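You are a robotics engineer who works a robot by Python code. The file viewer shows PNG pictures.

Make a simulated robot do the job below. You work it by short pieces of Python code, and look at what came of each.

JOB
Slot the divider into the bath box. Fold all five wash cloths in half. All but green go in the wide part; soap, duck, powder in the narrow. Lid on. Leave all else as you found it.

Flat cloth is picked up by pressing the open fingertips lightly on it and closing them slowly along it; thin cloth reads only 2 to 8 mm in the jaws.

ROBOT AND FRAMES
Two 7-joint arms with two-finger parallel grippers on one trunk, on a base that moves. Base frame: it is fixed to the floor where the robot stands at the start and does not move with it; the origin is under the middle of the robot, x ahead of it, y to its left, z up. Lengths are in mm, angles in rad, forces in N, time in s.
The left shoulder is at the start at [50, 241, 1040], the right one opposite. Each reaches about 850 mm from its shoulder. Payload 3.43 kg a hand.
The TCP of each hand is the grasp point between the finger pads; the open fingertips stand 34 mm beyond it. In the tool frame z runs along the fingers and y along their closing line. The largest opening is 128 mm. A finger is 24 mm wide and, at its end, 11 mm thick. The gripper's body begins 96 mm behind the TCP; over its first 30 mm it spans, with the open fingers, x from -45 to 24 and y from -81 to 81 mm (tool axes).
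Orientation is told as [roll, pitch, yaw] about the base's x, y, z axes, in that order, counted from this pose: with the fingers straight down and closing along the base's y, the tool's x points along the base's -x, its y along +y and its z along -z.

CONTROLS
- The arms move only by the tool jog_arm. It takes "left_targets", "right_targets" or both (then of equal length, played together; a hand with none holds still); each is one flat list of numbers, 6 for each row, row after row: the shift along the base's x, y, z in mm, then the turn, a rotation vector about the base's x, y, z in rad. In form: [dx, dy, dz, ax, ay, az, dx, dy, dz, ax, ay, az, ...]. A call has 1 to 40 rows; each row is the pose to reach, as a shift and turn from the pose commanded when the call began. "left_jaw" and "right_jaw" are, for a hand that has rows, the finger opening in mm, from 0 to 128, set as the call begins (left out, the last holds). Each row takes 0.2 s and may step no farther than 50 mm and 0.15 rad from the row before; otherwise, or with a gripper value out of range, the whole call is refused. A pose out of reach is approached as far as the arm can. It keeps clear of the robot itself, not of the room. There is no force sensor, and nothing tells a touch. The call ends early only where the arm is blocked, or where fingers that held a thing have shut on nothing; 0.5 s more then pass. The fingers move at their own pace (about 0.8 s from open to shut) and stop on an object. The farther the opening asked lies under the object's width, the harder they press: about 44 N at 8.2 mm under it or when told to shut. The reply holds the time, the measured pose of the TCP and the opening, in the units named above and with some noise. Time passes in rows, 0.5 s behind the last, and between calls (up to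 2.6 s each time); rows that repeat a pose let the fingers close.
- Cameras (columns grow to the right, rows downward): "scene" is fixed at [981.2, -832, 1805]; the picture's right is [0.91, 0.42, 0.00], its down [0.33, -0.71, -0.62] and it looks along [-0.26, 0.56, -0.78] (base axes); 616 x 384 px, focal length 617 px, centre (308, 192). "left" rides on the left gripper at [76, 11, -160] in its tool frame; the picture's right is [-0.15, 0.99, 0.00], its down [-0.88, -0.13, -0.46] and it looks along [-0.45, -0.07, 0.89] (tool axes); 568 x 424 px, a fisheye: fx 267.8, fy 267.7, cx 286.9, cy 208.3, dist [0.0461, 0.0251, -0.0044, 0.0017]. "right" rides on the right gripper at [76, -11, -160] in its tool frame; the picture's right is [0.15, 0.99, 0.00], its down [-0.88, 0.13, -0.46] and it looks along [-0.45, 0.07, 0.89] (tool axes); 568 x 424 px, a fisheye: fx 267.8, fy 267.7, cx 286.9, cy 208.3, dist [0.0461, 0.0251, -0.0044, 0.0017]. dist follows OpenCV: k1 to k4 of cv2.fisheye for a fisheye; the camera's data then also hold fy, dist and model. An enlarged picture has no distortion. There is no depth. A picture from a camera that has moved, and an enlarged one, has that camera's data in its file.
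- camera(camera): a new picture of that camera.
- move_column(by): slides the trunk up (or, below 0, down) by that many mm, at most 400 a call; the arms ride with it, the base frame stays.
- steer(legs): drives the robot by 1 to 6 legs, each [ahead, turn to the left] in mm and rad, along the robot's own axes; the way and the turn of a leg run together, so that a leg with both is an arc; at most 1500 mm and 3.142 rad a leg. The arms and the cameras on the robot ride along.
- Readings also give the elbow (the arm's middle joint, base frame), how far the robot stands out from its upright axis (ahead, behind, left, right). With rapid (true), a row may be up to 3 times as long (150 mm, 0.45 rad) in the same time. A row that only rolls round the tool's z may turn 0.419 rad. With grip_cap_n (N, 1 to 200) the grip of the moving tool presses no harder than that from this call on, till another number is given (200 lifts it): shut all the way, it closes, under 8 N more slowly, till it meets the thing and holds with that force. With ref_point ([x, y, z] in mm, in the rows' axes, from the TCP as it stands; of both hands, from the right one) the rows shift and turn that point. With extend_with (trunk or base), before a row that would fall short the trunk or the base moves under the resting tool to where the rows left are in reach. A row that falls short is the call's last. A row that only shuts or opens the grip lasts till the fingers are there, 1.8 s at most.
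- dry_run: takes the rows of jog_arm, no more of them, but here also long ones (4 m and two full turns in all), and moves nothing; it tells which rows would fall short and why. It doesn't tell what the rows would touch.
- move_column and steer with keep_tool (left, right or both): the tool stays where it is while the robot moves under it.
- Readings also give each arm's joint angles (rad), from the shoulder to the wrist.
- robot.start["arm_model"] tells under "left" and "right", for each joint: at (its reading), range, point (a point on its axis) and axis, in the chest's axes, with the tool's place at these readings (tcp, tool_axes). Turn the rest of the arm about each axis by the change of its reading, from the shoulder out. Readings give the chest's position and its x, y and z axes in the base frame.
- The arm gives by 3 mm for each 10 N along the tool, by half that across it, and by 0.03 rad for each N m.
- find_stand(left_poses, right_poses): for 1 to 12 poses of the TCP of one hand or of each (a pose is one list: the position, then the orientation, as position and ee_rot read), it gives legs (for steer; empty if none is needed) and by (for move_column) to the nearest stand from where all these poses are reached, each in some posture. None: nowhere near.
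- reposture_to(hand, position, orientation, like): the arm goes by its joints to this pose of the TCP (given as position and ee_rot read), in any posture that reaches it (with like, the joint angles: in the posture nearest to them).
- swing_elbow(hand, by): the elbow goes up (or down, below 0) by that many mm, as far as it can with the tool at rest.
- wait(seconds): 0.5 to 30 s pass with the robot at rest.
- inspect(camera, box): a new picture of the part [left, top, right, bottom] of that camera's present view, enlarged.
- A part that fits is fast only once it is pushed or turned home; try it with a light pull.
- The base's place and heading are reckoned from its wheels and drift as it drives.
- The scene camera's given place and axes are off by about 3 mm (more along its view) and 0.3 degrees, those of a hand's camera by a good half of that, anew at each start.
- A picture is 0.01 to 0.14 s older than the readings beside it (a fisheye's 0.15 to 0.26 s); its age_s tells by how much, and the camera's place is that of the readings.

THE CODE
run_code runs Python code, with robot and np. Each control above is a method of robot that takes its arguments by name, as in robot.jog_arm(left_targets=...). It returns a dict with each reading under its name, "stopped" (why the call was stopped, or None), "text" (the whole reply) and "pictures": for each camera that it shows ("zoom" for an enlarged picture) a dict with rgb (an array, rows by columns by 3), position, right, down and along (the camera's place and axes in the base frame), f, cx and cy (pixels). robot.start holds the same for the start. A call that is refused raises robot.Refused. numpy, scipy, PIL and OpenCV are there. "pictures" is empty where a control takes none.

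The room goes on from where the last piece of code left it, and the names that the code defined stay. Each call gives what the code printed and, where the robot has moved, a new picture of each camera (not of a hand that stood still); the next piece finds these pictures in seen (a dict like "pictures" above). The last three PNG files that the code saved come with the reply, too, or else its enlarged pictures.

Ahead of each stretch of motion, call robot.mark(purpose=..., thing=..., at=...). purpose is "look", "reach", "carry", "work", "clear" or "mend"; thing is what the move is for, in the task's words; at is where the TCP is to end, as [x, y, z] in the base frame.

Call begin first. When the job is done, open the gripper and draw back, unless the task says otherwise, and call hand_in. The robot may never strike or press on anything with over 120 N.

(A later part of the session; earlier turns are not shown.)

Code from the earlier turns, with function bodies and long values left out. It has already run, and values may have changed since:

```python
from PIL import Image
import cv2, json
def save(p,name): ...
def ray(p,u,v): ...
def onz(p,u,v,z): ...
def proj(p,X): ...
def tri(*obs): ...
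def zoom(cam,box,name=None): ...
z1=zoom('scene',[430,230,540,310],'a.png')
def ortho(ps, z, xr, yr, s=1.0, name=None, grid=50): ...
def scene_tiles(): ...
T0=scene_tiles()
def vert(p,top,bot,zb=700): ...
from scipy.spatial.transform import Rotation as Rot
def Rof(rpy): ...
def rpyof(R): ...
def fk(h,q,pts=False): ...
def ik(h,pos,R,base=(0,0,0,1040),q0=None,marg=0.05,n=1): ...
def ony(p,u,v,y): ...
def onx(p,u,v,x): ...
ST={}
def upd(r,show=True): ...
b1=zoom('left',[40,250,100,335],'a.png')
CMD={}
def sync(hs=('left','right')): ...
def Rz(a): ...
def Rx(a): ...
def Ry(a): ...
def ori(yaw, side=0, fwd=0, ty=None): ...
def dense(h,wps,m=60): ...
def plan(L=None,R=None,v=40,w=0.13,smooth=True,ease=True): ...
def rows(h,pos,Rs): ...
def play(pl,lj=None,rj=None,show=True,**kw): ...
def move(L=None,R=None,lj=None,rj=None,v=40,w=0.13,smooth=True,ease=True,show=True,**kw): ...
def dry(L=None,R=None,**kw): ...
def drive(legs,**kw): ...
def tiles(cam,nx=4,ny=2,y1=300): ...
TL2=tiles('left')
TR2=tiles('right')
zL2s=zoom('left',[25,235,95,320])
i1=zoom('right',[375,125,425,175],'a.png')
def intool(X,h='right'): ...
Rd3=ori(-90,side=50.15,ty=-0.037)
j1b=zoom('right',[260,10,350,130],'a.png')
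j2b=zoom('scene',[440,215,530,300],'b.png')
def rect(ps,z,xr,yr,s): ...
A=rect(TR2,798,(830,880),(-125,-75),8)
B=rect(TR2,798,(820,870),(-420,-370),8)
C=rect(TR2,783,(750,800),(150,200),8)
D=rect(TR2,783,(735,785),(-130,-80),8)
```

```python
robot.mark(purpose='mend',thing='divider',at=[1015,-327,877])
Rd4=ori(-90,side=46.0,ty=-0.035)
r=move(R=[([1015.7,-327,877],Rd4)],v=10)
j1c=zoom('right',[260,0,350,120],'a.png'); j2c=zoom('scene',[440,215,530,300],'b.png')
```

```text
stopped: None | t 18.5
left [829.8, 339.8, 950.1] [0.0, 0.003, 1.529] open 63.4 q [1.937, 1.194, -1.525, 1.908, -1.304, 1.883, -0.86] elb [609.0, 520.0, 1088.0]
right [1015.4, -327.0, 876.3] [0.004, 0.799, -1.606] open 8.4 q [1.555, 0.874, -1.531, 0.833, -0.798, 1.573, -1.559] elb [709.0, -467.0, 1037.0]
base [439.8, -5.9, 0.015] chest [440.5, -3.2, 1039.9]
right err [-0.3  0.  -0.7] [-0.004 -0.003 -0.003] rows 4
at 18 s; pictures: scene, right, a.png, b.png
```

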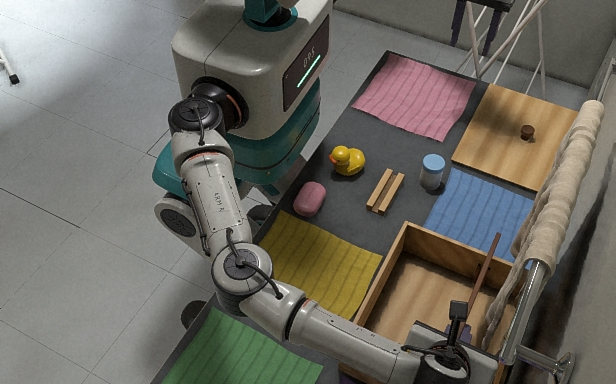

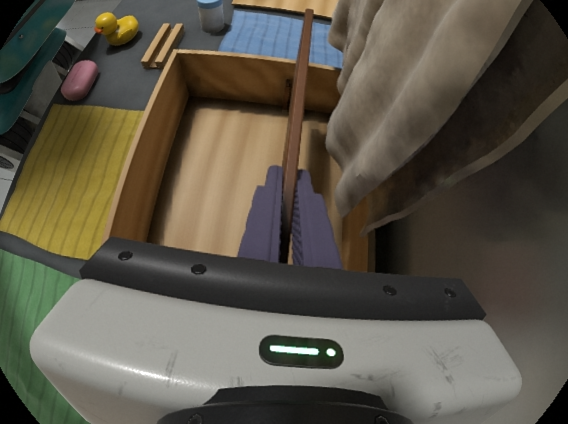

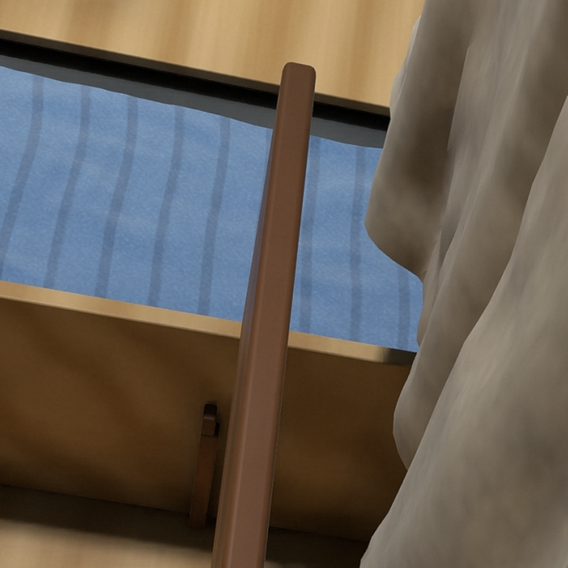

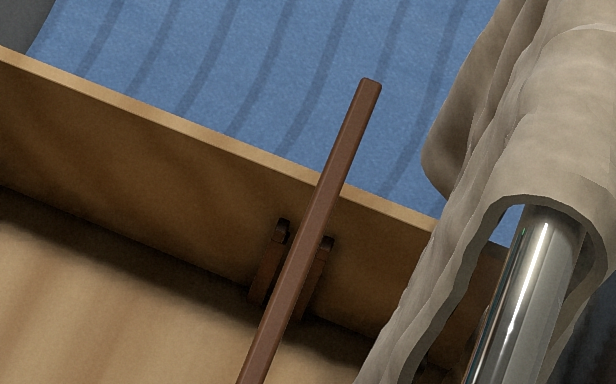

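```python
X,e=tri((j1c,300,64),(j2c,371,79)); print(X,e,X-ST['right_position'])
print(onz(j2c,371,79,X[2]),onz(j1c,300,64,X[2]), onz(j2c,253,380,X[2]))
```

```text
[1024.1 -106.9  884.1] [0.2, 0.2] [  8.7 220.1   7.8]
[1023.834 -106.907  884.1  ] [1024.257 -107.014  884.1  ] [1018.059 -259.415  884.1  ]
at 18 s; pictures: none, as the robot has not moved
```

```python
robot.mark(purpose='work',thing='divider',at=[1016,-327,778])
def err(h): return np.array(ST[h+'_position'])-CMD[h][0], Rot.from_matrix(Rof(ST[h+'_ee_rot'])@CMD[h][1].T).as_rotvec()
for z in (860,826):
    r=move(R=[([1015.9,-327,z],Rd4)],v=9)
    e,er=err('right')
    if abs(er[0])>0.010 or e[2]>1.5: print('contact at',z); break
j1c=zoom('right',[260,10,350,130],'a.png'); j2c=zoom('scene',[440,215,530,300],'b.png')
```

```text
stopped: None | t 19.4
left [829.7, 339.8, 950.1] [0.0, 0.005, 1.529] open 63.4 q [1.932, 1.194, -1.522, 1.909, -1.306, 1.881, -0.86] elb [609.0, 520.0, 1088.0]
right [1015.6, -327.0, 861.7] [0.005, 0.808, -1.604] open 8.4 q [1.543, 0.871, -1.578, 0.822, -0.756, 1.546, -1.599] elb [710.0, -466.0, 1034.0]
base [439.8, -5.9, 0.015] chest [440.3, -3.2, 1040.5]
right err [-0.3  0.   1.7] [ 0.005 -0.004 -0.002] rows 2
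contact at 860
at 19 s; pictures: scene, right, a.png, b.png
```

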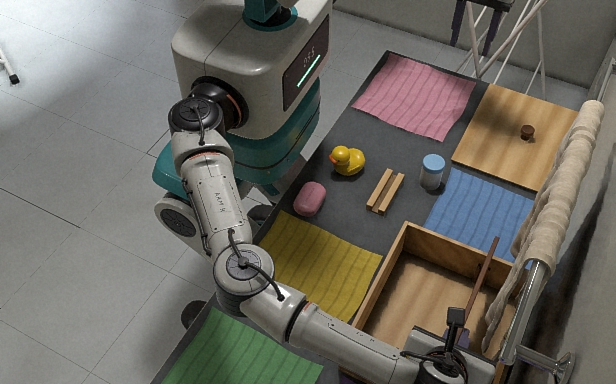

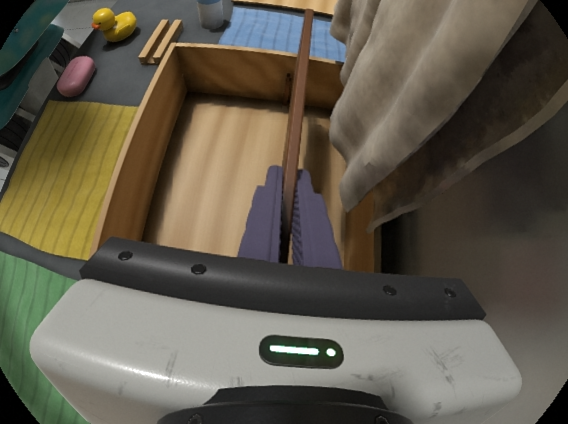

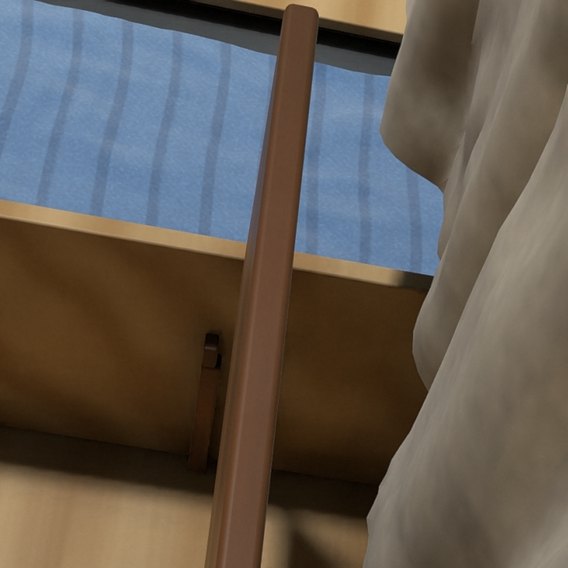

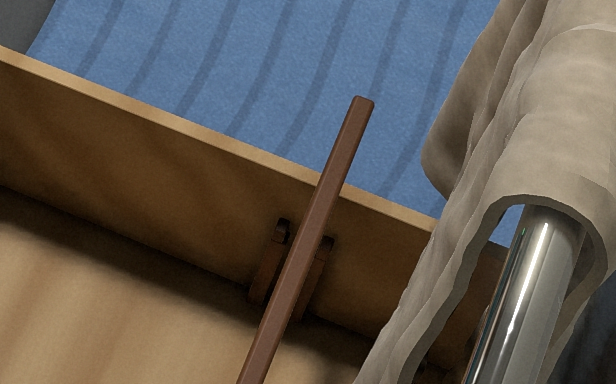

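```python
X,e=tri((j1c,302,6),(j2c,364,98)); print(X,e,X-ST['right_position'])
```

```text
[1024.3 -107.8  872. ] [0.1, 0.1] [  8.7 219.2  10.3]
at 19 s; pictures: none, as the robot has not moved
```

```python
Rd5=ori(-90,side=45.3,ty=-0.036)
r=move(R=[([1015.9,-326.7,824],Rd5)],v=9)
j1c=zoom('right',[260,0,350,120],'a.png'); j2c=zoom('scene',[440,215,530,300],'b.png')
```

```text
stopped: None | t 21.1
left [828.6, 340.4, 950.1] [-0.002, 0.005, 1.527] open 63.4 q [1.93, 1.194, -1.522, 1.911, -1.306, 1.881, -0.86] elb [609.0, 520.0, 1088.0]
right [1016.0, -325.9, 833.2] [0.002, 0.794, -1.607] open 8.4 q [1.489, 0.855, -1.578, 0.806, -0.766, 1.511, -1.634] elb [712.0, -463.0, 1023.0]
base [439.8, -5.9, 0.015] chest [439.1, -2.5, 1040.7]
right err [0.1 0.8 9.2] [ 0.003 -0.002 -0.002] rows 6
at 21 s; pictures: scene, right, a.png, b.png
```

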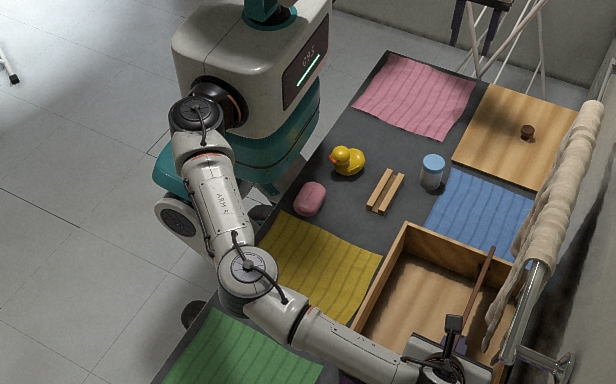

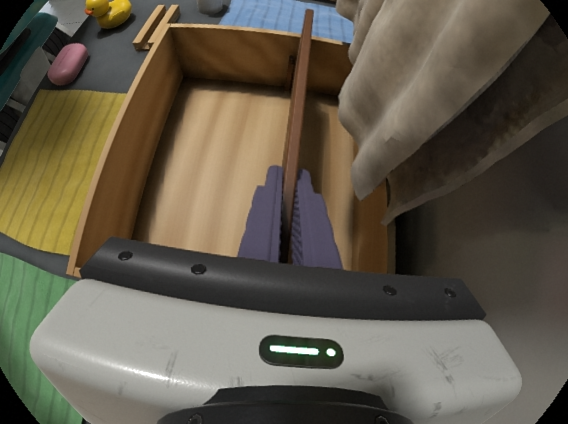

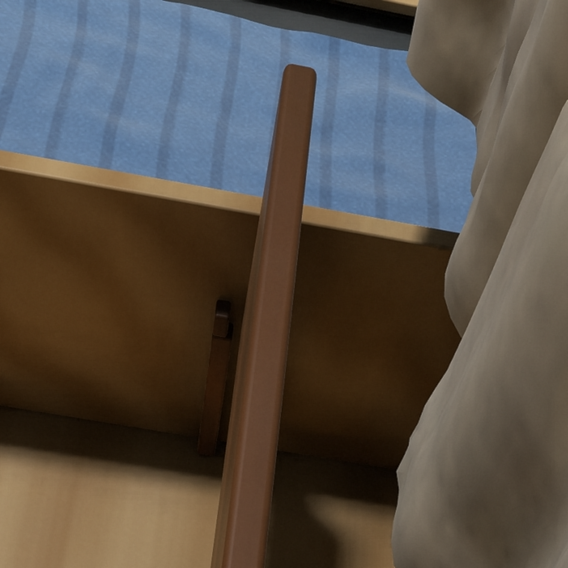

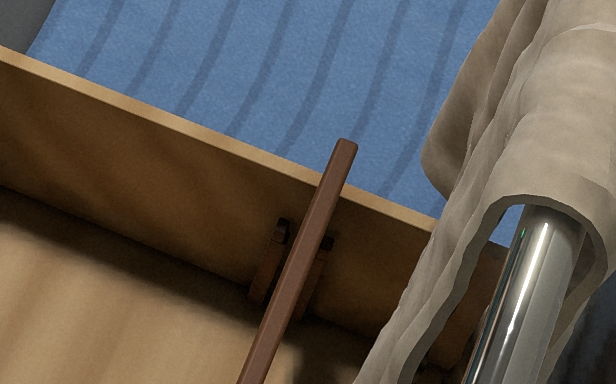

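```python
print(ST['right_position'],ST['right_ee_rot'],CMD['right'][0])
X,e=tri((j1c,300,66),(j2c,348,140)); print(X,e,X-ST['right_position'])
print('mid',onz(j2c,253,380,X[2]))
n1=zoom('scene',[468,252,500,292],'a.png'); n2=zoom('right',[275,40,320,100],'b.png'); n3=zoom('scene',[420,270,520,384],'c.png')
```

```text
[1016.0, -325.9, 833.2] [0.002, 0.794, -1.607] [1015.9 -326.7  824. ]
[1025.1 -106.3  839.8] [0.2, 0.2] [  9.1 219.6   6.6]
mid [1019.832 -231.871  839.8  ]
at 21 s; pictures: a.png, b.png, c.png
```

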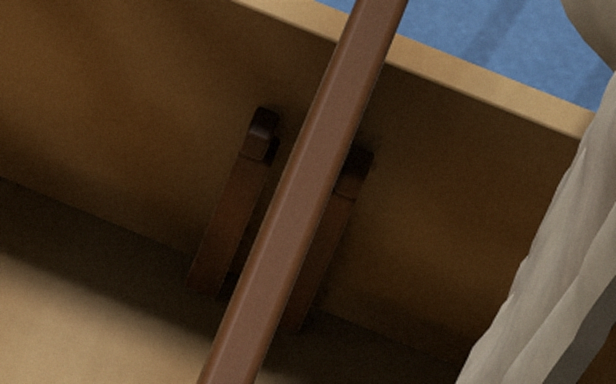

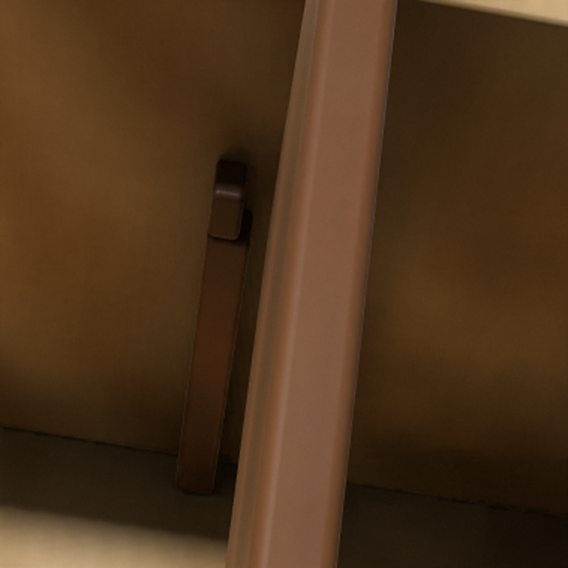

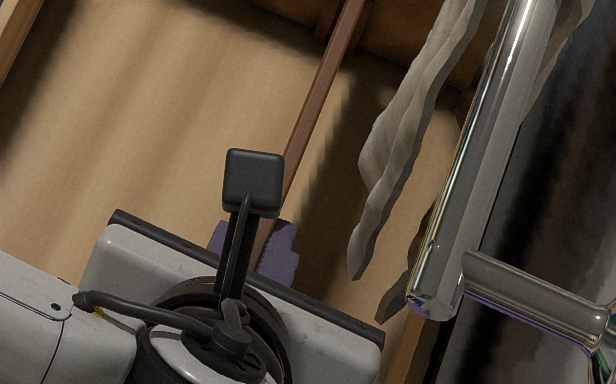

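```python
n4=zoom('right',[281,52,301,76],'a.png'); n5=zoom('scene',[474,259,494,277],'b.png')
for n,uv in dict(cap_top_back=(231,159),cap_top_front=(229,190),cap_bot_front=(224,239),step_back=(251,211),step_front=(250,246),rail_outer=(207,246),foot=(196,494)).items():
    print(n,ony(n2,*uv,-104.4).round(1),ony(n2,*uv,-110.4).round(1))
for uv in [(274,200),(266,250),(253,350),(240,460),(229,560)]:
    print('near bottom edge',onz(n2,*uv,760).round(1))
for uv in [(317,10),(290,250),(255,560)]: print('near top edge',onz(n2,*uv,839.5).round(1))
for uv in [(396,10),(371,250),(339,560)]: print('far top edge',onz(n2,*uv,839.5).round(1))
```

```text
cap_top_back [1013.8 -104.4  769.2] [1013.5 -110.4  774.1]
cap_top_front [1014.1 -104.4  763.8] [1013.9 -110.4  768.9]
cap_bot_front [1014.4 -104.4  755. ] [1014.1 -110.4  760.2]
step_back [1018.  -104.4  760.7] [1017.7 -110.4  765.8]
step_front [1018.7 -104.4  754.4] [1018.4 -110.4  759.6]
rail_outer [1011.8 -104.4  753.2] [1011.6 -110.4  758.5]
foot [1015.8 -104.4  699.8] [1015.5 -110.4  706.2]
near bottom edge [1021.6 -100.5  760. ]
near bottom edge [1020.9 -111.2  760. ]
near bottom edge [1020.  -131.7  760. ]
near bottom edge [1019.2 -153.3  760. ]
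near bottom edge [1018.7 -172.1  760. ]
near top edge [1018.4 -166.3  839.5]
near top edge [1017.2 -201.7  839.5]
near top edge [1015.7 -242.4  839.5]
far top edge [1027.3 -164.4  839.5]
far top edge [1025.8 -200.1  839.5]
far top edge [1024.1 -241.1  839.5]
at 21 s; pictures: a.png, b.png
```

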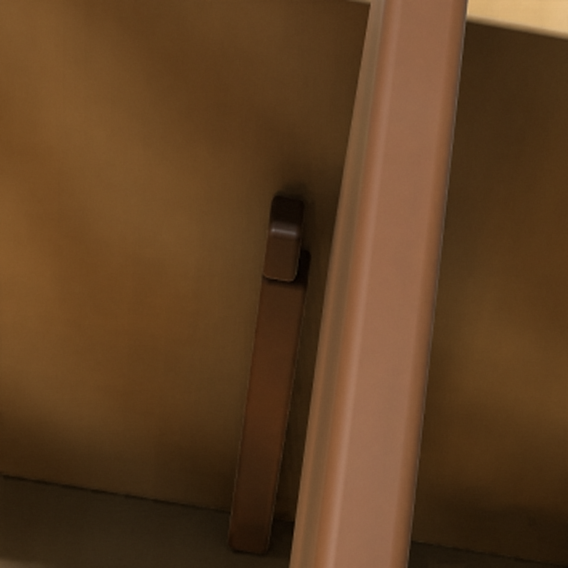

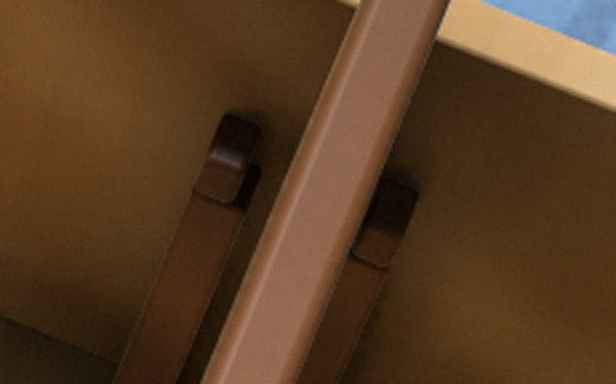

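```python
robot.mark(purpose='work',thing='divider',at=[1014,-326,780])
r=move(R=[([1015.4,-326.3,836],Rd5),([1013.9,-326.3,836],Rd5),([1013.9,-326.3,826],Rd5)],v=[12,2,5],smooth=False,ease=False)
e,er=err('right')
if e[2]<3 and abs(er[0])<0.012:
    r=move(R=[([1013.9,-326.3,790],Rd5)],v=9)
j1c=zoom('right',[260,0,350,120],'a.png'); j2c=zoom('scene',[440,215,530,300],'b.png')
```

```text
stopped: None | t 22.1
left [829.1, 340.2, 950.6] [-0.002, 0.005, 1.527] open 63.4 q [1.932, 1.194, -1.522, 1.909, -1.306, 1.881, -0.86] elb [609.0, 520.0, 1089.0]
right [1014.9, -326.0, 833.2] [0.009, 0.794, -1.607] open 8.4 q [1.487, 0.869, -1.571, 0.831, -0.771, 1.499, -1.625] elb [709.0, -466.0, 1023.0]
base [439.8, -5.9, 0.015] chest [439.5, -2.7, 1040.8]
right err [1.  0.3 7.2] [ 0.003 -0.006 -0.007] rows 4
at 22 s; pictures: scene, a.png, b.png
```

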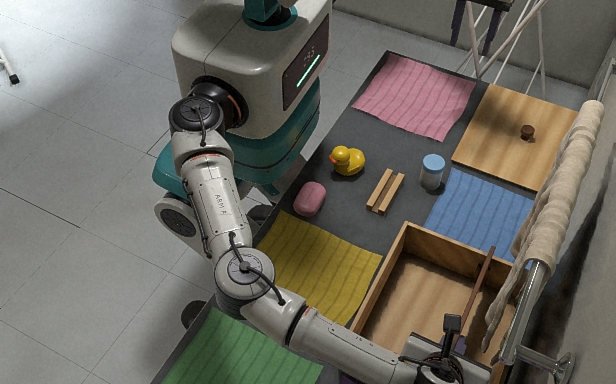

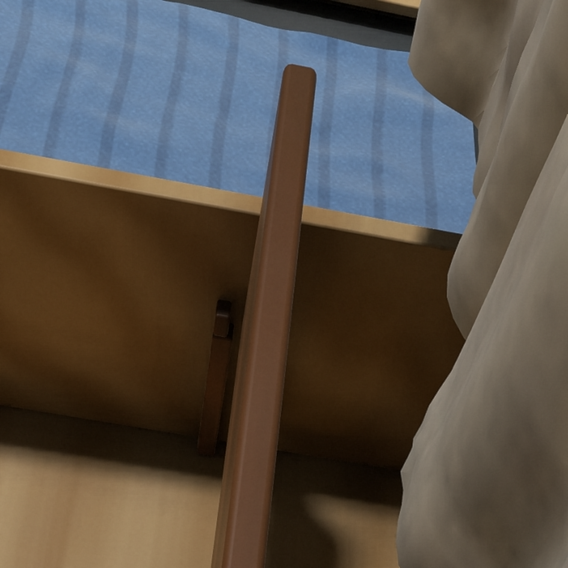

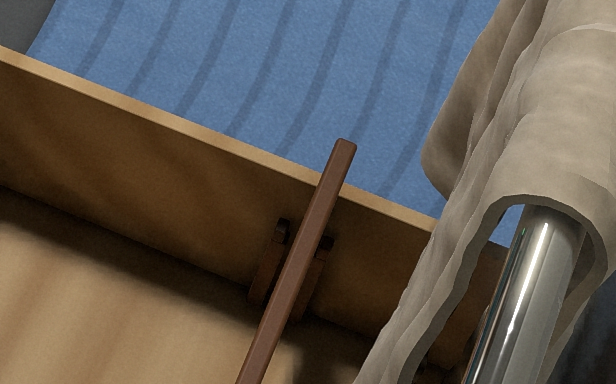

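```python
r=move(R=[([1013.8,-326.3,838],Rd5)],v=6)
n2=zoom('right',[275,40,320,100],'a.png'); j2c=zoom('scene',[440,215,530,300],'b.png'); j1c=zoom('right',[260,0,350,120],'c.png')
```

```text
stopped: None | t 23.3
left [830.1, 339.8, 950.2] [0.0, 0.005, 1.529] open 63.4 q [1.932, 1.194, -1.522, 1.909, -1.304, 1.883, -0.86] elb [609.0, 520.0, 1088.0]
right [1014.5, -326.3, 836.3] [0.002, 0.792, -1.613] open 8.4 q [1.496, 0.874, -1.567, 0.84, -0.777, 1.506, -1.613] elb [708.0, -467.0, 1024.0]
base [439.8, -5.9, 0.015] chest [440.7, -3.3, 1040.5]
right err [ 0.7  0.  -1.7] [ 0.001 -0.001 -0.008] rows 4
at 23 s; pictures: scene, right, a.png, b.png, c.png
```

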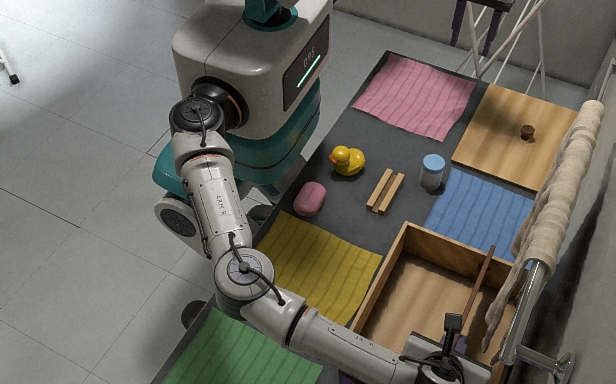

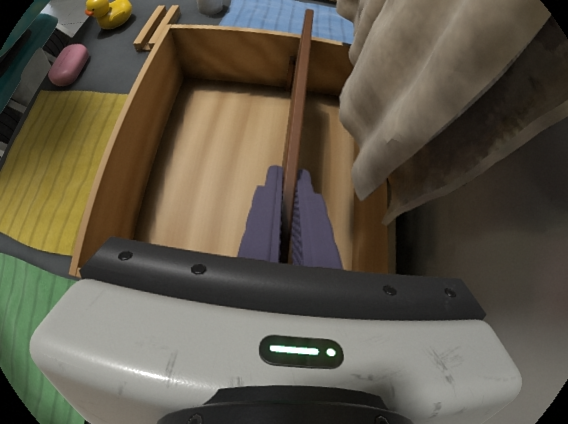

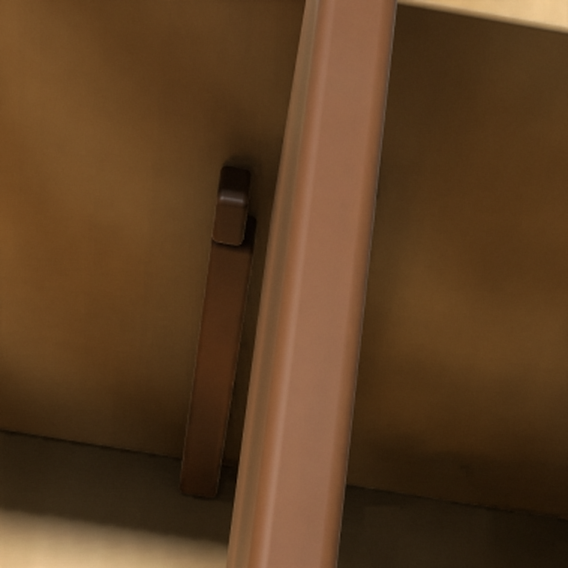

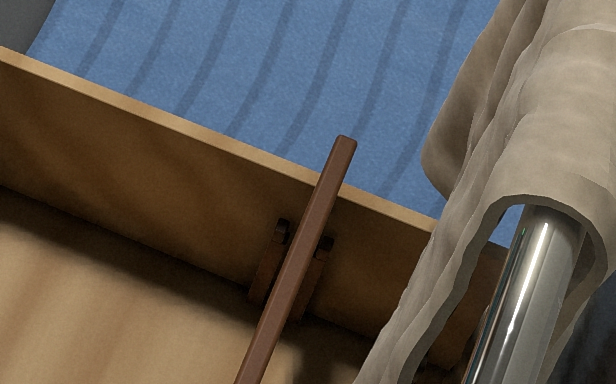

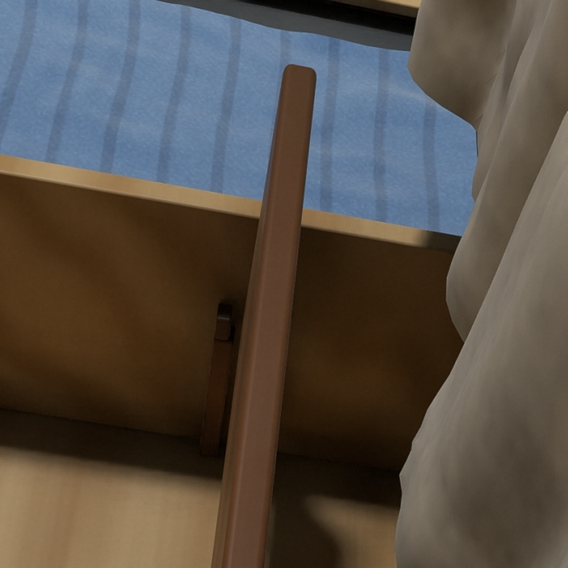

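```python
Rd6=ori(-90,side=45.3,ty=-0.030)
r=move(R=[([1013.8,-326.3,838],Rd6),([1013.8,-326.3,836],Rd6),([1013.8,-326.3,827],Rd6)],v=[1,1,4],w=0.003,smooth=False,ease=False)
e,er=err('right')
if e[2]<3.5 and abs(er[0])<0.012:
    r=move(R=[([1013.9,-326.3,790],Rd6)],v=9)
n2=zoom('right',[275,20,320,80],'a.png'); j2c=zoom('scene',[440,215,530,300],'b.png')
```

```text
stopped: None | t 24.9
left [829.2, 340.2, 950.1] [-0.002, 0.005, 1.529] open 63.4 q [1.932, 1.194, -1.522, 1.909, -1.306, 1.881, -0.86] elb [609.0, 520.0, 1088.0]
right [1014.8, -326.2, 833.3] [0.007, 0.796, -1.606] open 8.4 q [1.484, 0.867, -1.564, 0.826, -0.775, 1.506, -1.627] elb [710.0, -465.0, 1022.0]
base [439.8, -5.9, 0.015] chest [439.8, -2.8, 1040.7]
right err [1.  0.1 6.3] [ 0.005 -0.005 -0.01 ] rows 7
at 25 s; pictures: scene, right, a.png, b.png
```

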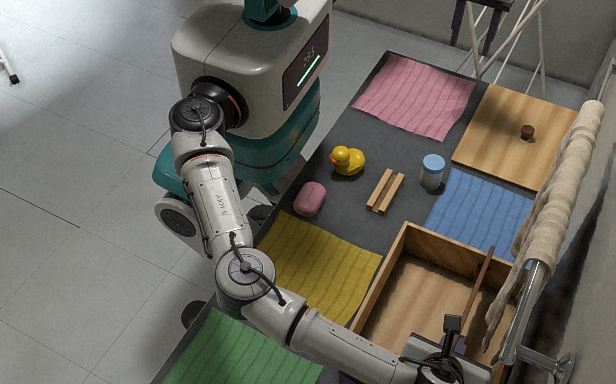

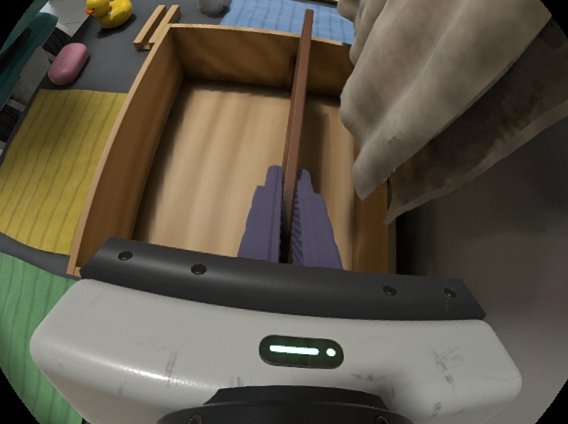

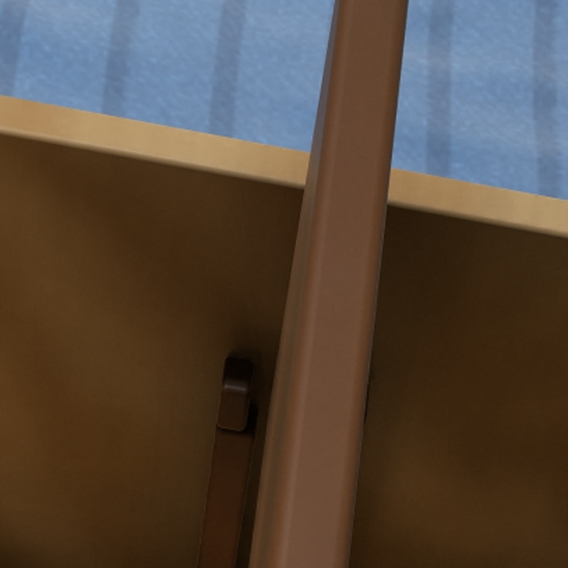

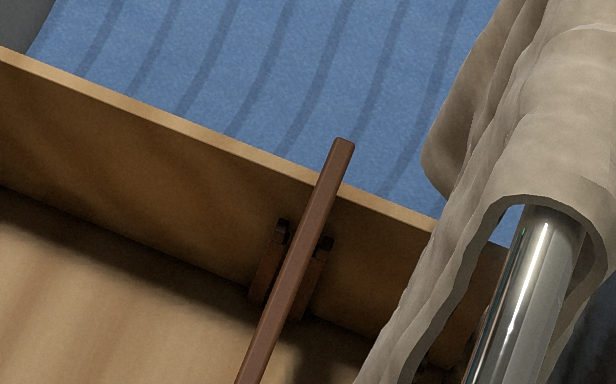

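```python
def rect_y(p,y,xr,zr,s=12):
    xs=np.arange(xr[0],xr[1],1/s); zs=np.arange(zr[1],zr[0],-1/s)
    X,Z=np.meshgrid(xs,zs); P=np.stack([X.ravel(),np.full(X.size,y),Z.ravel()],1)
    uv=proj(p,P).astype(np.float32)
    im=cv2.remap(p['rgb'],uv[:,0].reshape(X.shape),uv[:,1].reshape(X.shape),cv2.INTER_CUBIC)
    im=np.clip(255*(im/255.)**0.55*1.3,0,255).astype(np.uint8)
    for x in range(xr[0],xr[1],2):
        c=int((x-xr[0])*s); cv2.line(im,(c,0),(c,14 if x%10==0 else 6),(0,255,255),1)
        if x%10==0: cv2.putText(im,str(x),(c-15,28),0,.4,(0,255,255),1)
    for z in range(zr[0],zr[1],10):
        cv2.putText(im,str(z),(0,int((zr[1]-z)*s)+4),0,.4,(0,255,255),1)
    return im
n6=zoom('scene',[474,259,494,277])
Image.fromarray(np.hstack([rect_y(p,-110.4,(1006,1042),(730,776)) for p in (z1,i1,n6)])).save('a.png')
j1c=zoom('right',[260,0,350,120])
X,e=tri((j1c,300,66),(j2c,344,139)); print(X,e)
for n,uv in dict(step_front=(257,432),step_back=(257,402)).items(): print(n,ony(n2,*uv,-104.4).round(1),ony(n2,*uv,-110.4).round(1))
for uv in [(268,405),(258,480),(249,560)]: print('near bottom edge',onz(n2,*uv,760).round(1))
Image.fromarray(np.clip(255*(n2['rgb']/255.)**0.6*1.2,0,255).astype(np.uint8)).save('b.png')
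```

```text
[1023.6 -106.9  840.1] [0.4, 0.4]
step_front [1019.  -104.4  754.5] [1018.6 -110.4  759.7]
step_back [1018.2 -104.4  760.3] [1017.8 -110.4  765.4]
near bottom edge [1020.1 -104.3  760. ]
near bottom edge [1019.3 -121.2  760. ]
near bottom edge [1018.8 -138.6  760. ]
at 25 s; pictures: a.png, b.png
```

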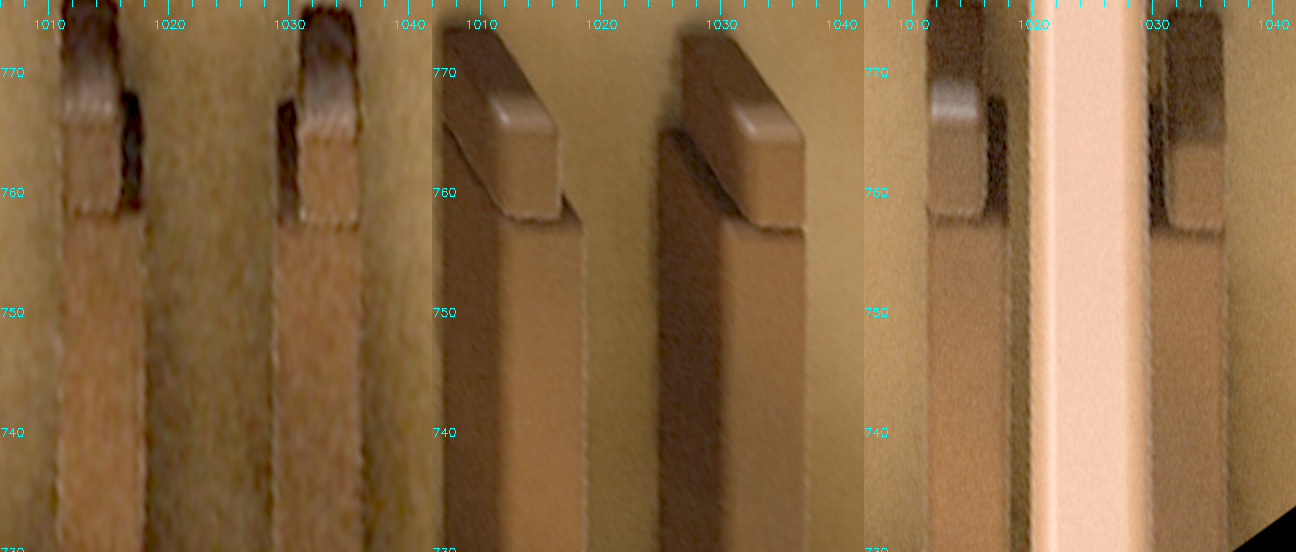

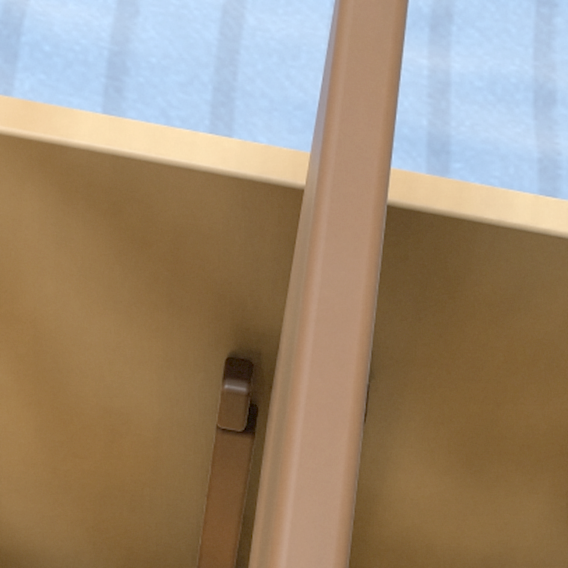

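```python
Rd7=ori(-90,side=45.3,ty=-0.034)
r=move(R=[([1013.8,-326.3,831],Rd7),([1010.6,-326.3,830.5],Rd7)],v=[3,0.6],smooth=False,ease=False)
n2=zoom('right',[275,20,320,80],'a.png'); j2c=zoom('scene',[440,215,530,300],'b.png')
```

```text
stopped: None | t 26.4
left [830.0, 340.2, 950.0] [0.0, 0.005, 1.529] open 63.4 q [1.932, 1.194, -1.522, 1.909, -1.306, 1.881, -0.862] elb [609.0, 520.0, 1088.0]
right [1013.7, -326.1, 833.3] [0.017, 0.794, -1.599] open 8.4 q [1.484, 0.883, -1.562, 0.853, -0.778, 1.492, -1.621] elb [706.0, -469.0, 1022.0]
base [439.8, -5.9, 0.015] chest [440.5, -3.0, 1040.6]
right err [3.1 0.2 2.8] [ 0.003 -0.012 -0.006] rows 7
at 26 s; pictures: scene, a.png, b.png
```

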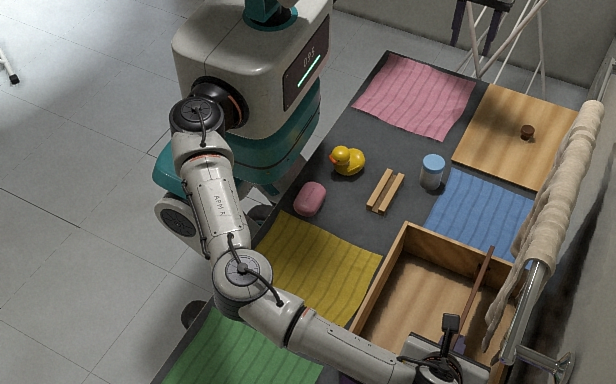

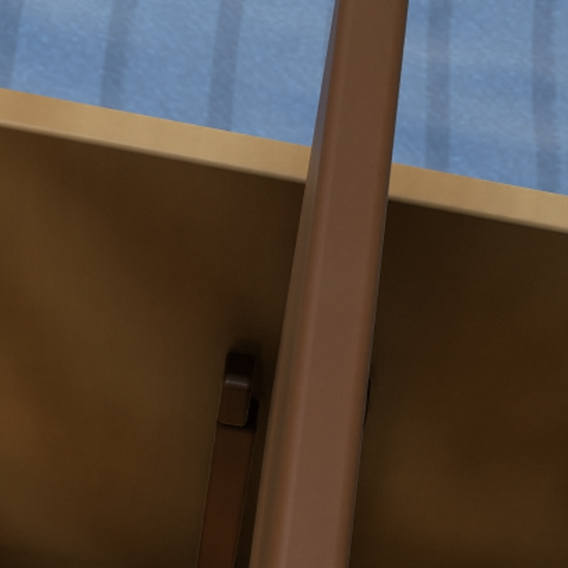

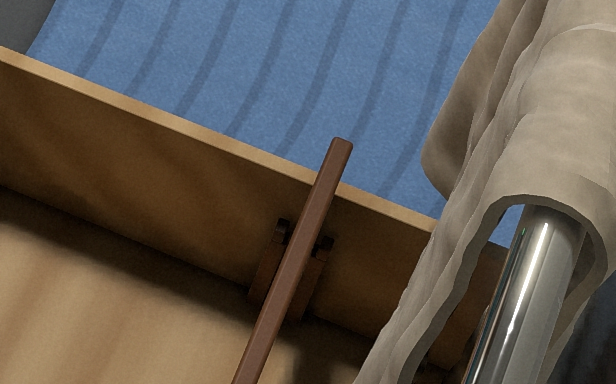

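```python
r=move(R=[([1013.8,-326.3,829],Rd7),([1013.8,-326.3,819],Rd7)],v=[2,3],smooth=False,ease=False)
n2=zoom('right',[275,20,320,80],'a.png'); j2c=zoom('scene',[440,215,530,300],'b.png')
```

```text
stopped: None | t 27.9
left [828.5, 340.8, 950.0] [-0.002, 0.005, 1.529] open 63.4 q [1.93, 1.194, -1.522, 1.909, -1.306, 1.881, -0.862] elb [609.0, 521.0, 1088.0]
right [1014.6, -325.0, 831.8] [0.007, 0.787, -1.604] open 8.4 q [1.482, 0.864, -1.562, 0.826, -0.784, 1.503, -1.625] elb [711.0, -464.0, 1022.1]
base [439.8, -5.9, 0.015] chest [438.9, -2.2, 1040.7]
right err [ 0.8  1.3 12.8] [-0.004 -0.005 -0.004] rows 6
at 28 s; pictures: scene, a.png, b.png
```

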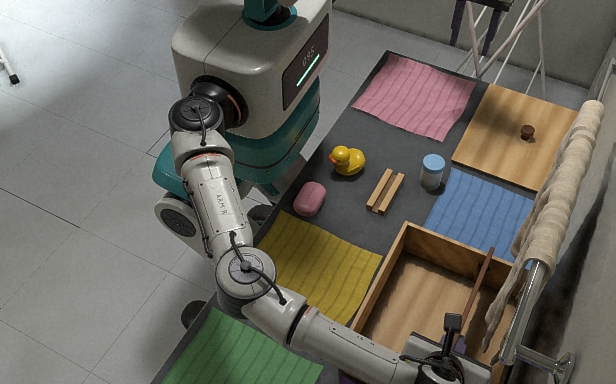

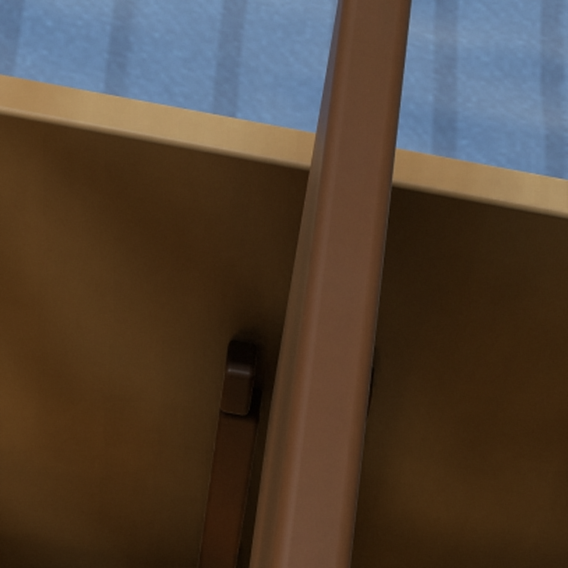

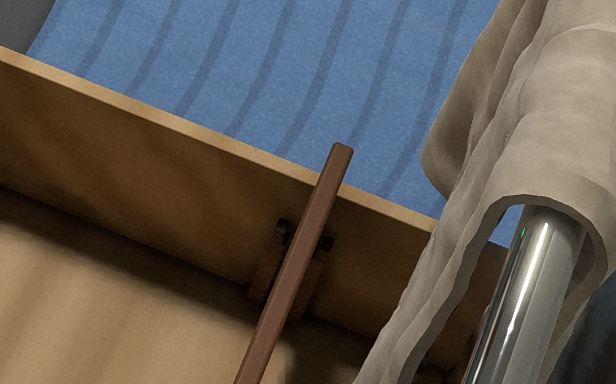

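```python
r=move(R=[([1013.8,-326.3,815],Rd7)],v=2,ease=False)
n2=zoom('right',[275,20,320,80],'a.png'); j2c=zoom('scene',[440,215,530,300],'b.png'); j1c=zoom('right',[260,0,350,120],'c.png')
p,Rr=fk('right',ST['right_joint angles']); print(np.array(ST['chest axes']).T@p+ST['chest position'], ST['chest axes'])
```

```text
stopped: None | t 28.9
left [828.3, 341.1, 950.2] [-0.003, 0.005, 1.529] open 63.4 q [1.93, 1.194, -1.522, 1.909, -1.306, 1.881, -0.862] elb [609.0, 520.0, 1088.0]
right [1014.7, -324.1, 829.9] [0.009, 0.796, -1.602] open 8.4 q [1.473, 0.86, -1.559, 0.817, -0.775, 1.503, -1.634] elb [711.0, -464.0, 1020.0]
base [439.8, -5.9, 0.015] chest [438.6, -2.0, 1040.7]
right err [ 0.9  2.2 14.9] [ 0.005 -0.006 -0.004] rows 2
[1014.784 -324.352  829.938] [[1.0, 0.0093, 0.0024], [-0.0093, 1.0, -0.0017], [-0.0025, 0.0016, 1.0]]
at 29 s; pictures: scene, a.png, b.png, c.png
```

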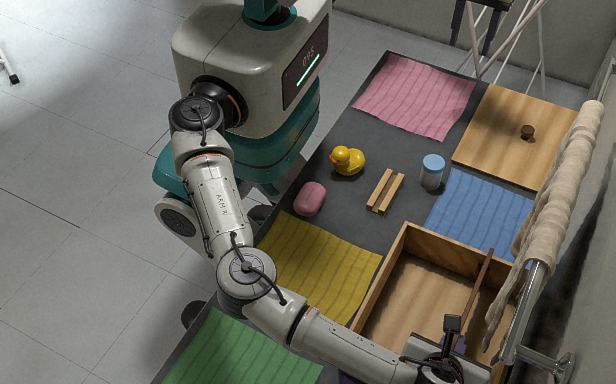

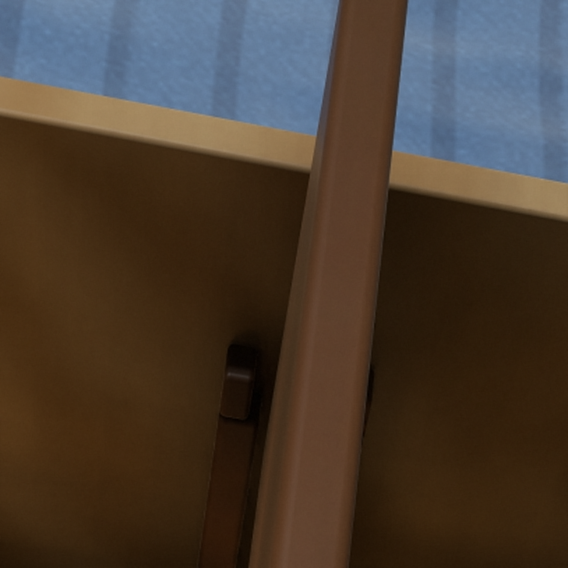

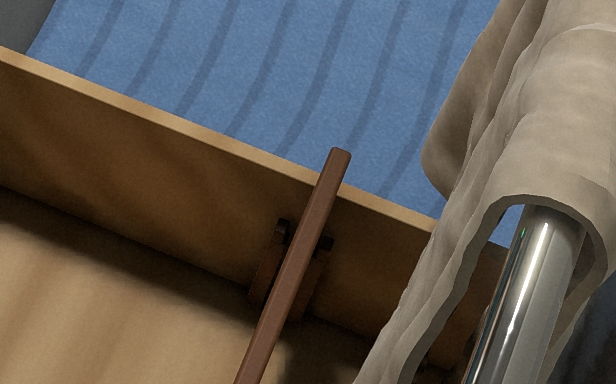

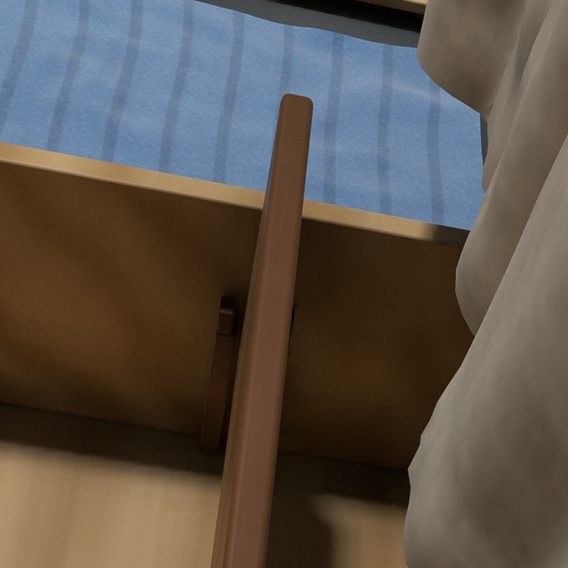

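```python
X,e=tri((j1c,296,95),(j2c,341,150)); print(X,e,X-ST['right_position'])
TS=[zoom('scene',[l,t,l+103,t+64]) for l,t in [(440,225),(430,270),(335,215),(335,270),(335,320)]]
def edge_pts(ps,z,xr,yr,s=8):
    im=ortho(ps,z,xr,yr,s,None,grid=0); return im
A=ortho(TS,833,(1000,1040),(-300,-90),6,None,grid=10)
B=ortho(TS,798,(830,870),(-300,-90),6,None,grid=10)
C=ortho(TS,798,(825,865),(-410,-200),6,None,grid=10)
Image.fromarray(np.vstack([A,B,C])).save('a.png')
def rect_w(p,y,xr,zr,s=10): return rect_y(p,y,xr,zr,s)
Image.fromarray(np.hstack([rect_y(p,-385,(980,1120),(690,810),4) for p in (b1,zL2s)])).save('b.png')
```

```text
[1023.9 -105.5  830.5] [0.0, 0.0] [  9.2 218.6   0.6]
at 29 s; pictures: a.png, b.png
```

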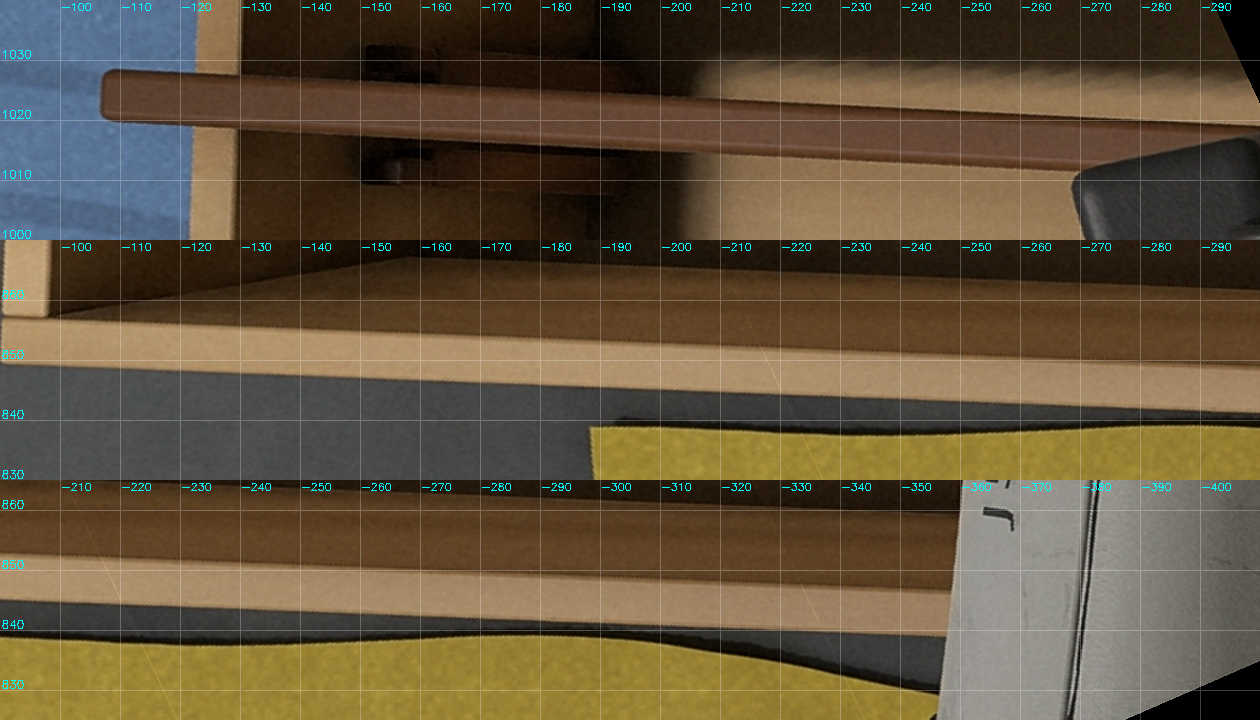

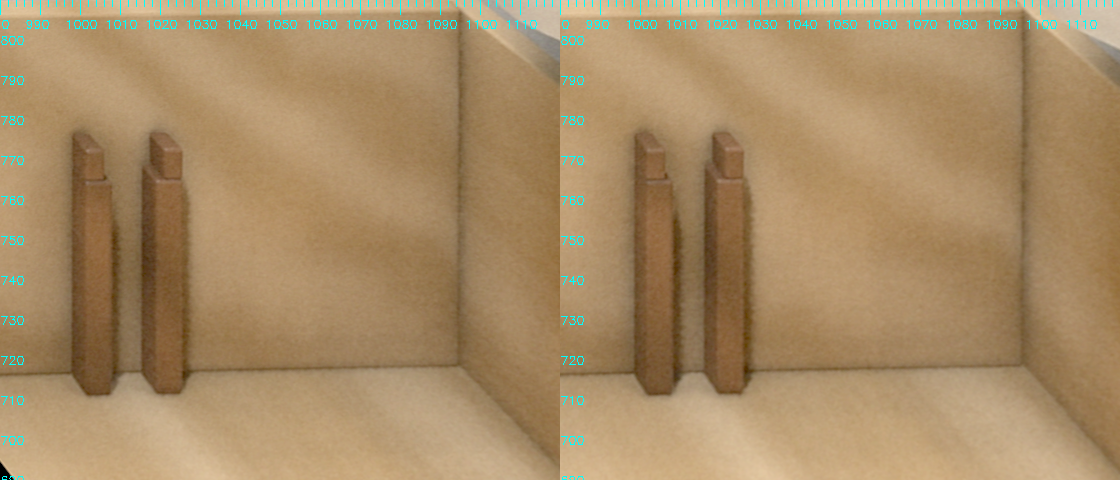

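```python
robot.mark(purpose='mend',thing='divider',at=[1017,-325,836])
Rm=Rof(ST['right_ee_rot']); print('closing axis',Rm[:,1])
ty=np.arctan2(Rm[1,1],Rm[0,1]); print('ty',ty)
Rd8=ori(-90,side=45.2,ty=ty+0.012)
r=move(R=[([1014.6,-324.6,836],ori(-90,side=45.2,ty=ty)),([1017.4,-324.6,837],Rd8)],v=[7,1.4],smooth=False,ease=False)
def divline():
    TS=[zoom('scene',[l,t,l+103,t+64]) for l,t in [(440,225),(430,270)]]
    return TS
TS=divline()
A=ortho(TS,ST['right_position'][2]+3,(1000,1040),(-300,-90),6,None,grid=10); Image.fromarray(A).save('a.png')
n2=zoom('right',[275,20,320,80],'b.png')
```

```text
closing axis [ 0.999 -0.038  0.006]
ty -0.03763482997833672
stopped: None | t 30.5
left [830.2, 339.8, 950.2] [0.0, 0.004, 1.529] open 63.4 q [1.932, 1.194, -1.522, 1.909, -1.306, 1.883, -0.862] elb [609.0, 520.0, 1088.0]
right [1017.5, -325.1, 836.3] [-0.002, 0.78, -1.597] open 8.4 q [1.494, 0.845, -1.557, 0.799, -0.796, 1.532, -1.623] elb [715.0, -460.0, 1024.0]
base [439.8, -5.9, 0.015] chest [440.7, -3.3, 1040.6]
right err [ 0.1 -0.5 -0.7] [-0.009  0.002  0.001] rows 6
at 30 s; pictures: scene, right, a.png, b.png
```

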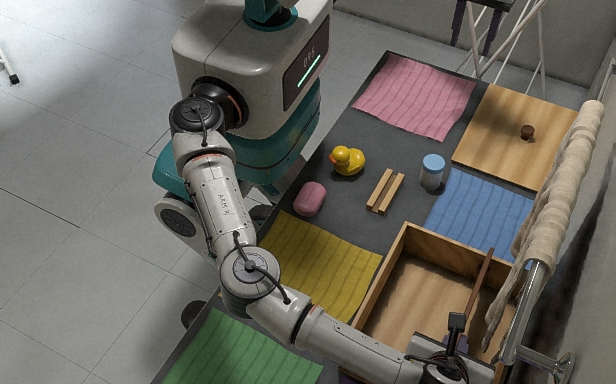

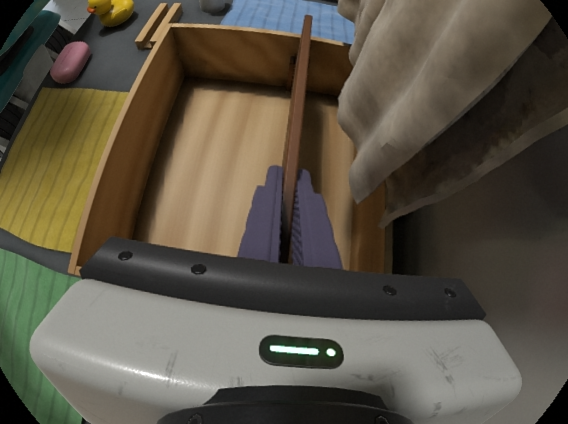

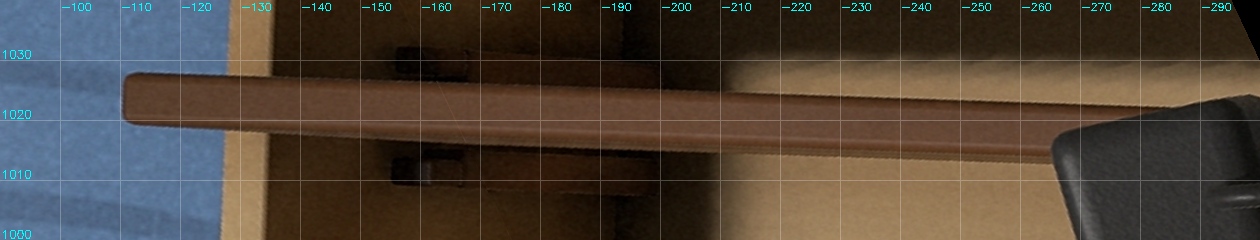

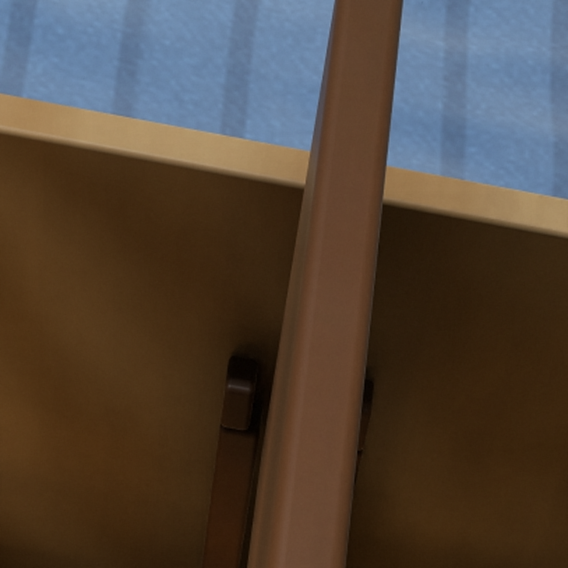

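```python
robot.mark(purpose='work',thing='divider',at=[1017.5,-325,778])
Rd9=ori(-90,side=46.2,ty=ty+0.011)
r=move(R=[([1017.6,-324.8,824],Rd9)],v=4,ease=False)
e,er=err('right')
if e[2]<3.5:
    Rd10=ori(-90,side=46.7,ty=ty+0.011)
    r=move(R=[([1017.6,-324.8,790],Rd10)],v=9)
j2c=zoom('scene',[440,215,530,300],'a.png'); j1c=zoom('right',[260,0,350,120],'b.png')
```

```text
stopped: None | t 31.4
left [829.2, 340.2, 950.3] [-0.002, 0.005, 1.529] open 63.4 q [1.93, 1.194, -1.522, 1.909, -1.306, 1.881, -0.862] elb [609.0, 520.0, 1088.0]
right [1017.5, -325.2, 830.6] [0.002, 0.81, -1.595] open 8.4 q [1.466, 0.834, -1.543, 0.763, -0.773, 1.539, -1.658] elb [717.0, -458.0, 1018.0]
base [439.8, -5.9, 0.015] chest [439.6, -2.9, 1040.8]
right err [-0.1 -0.4  6.6] [ 0.004 -0.001  0.001] rows 4
at 31 s; pictures: scene, right, a.png, b.png
```

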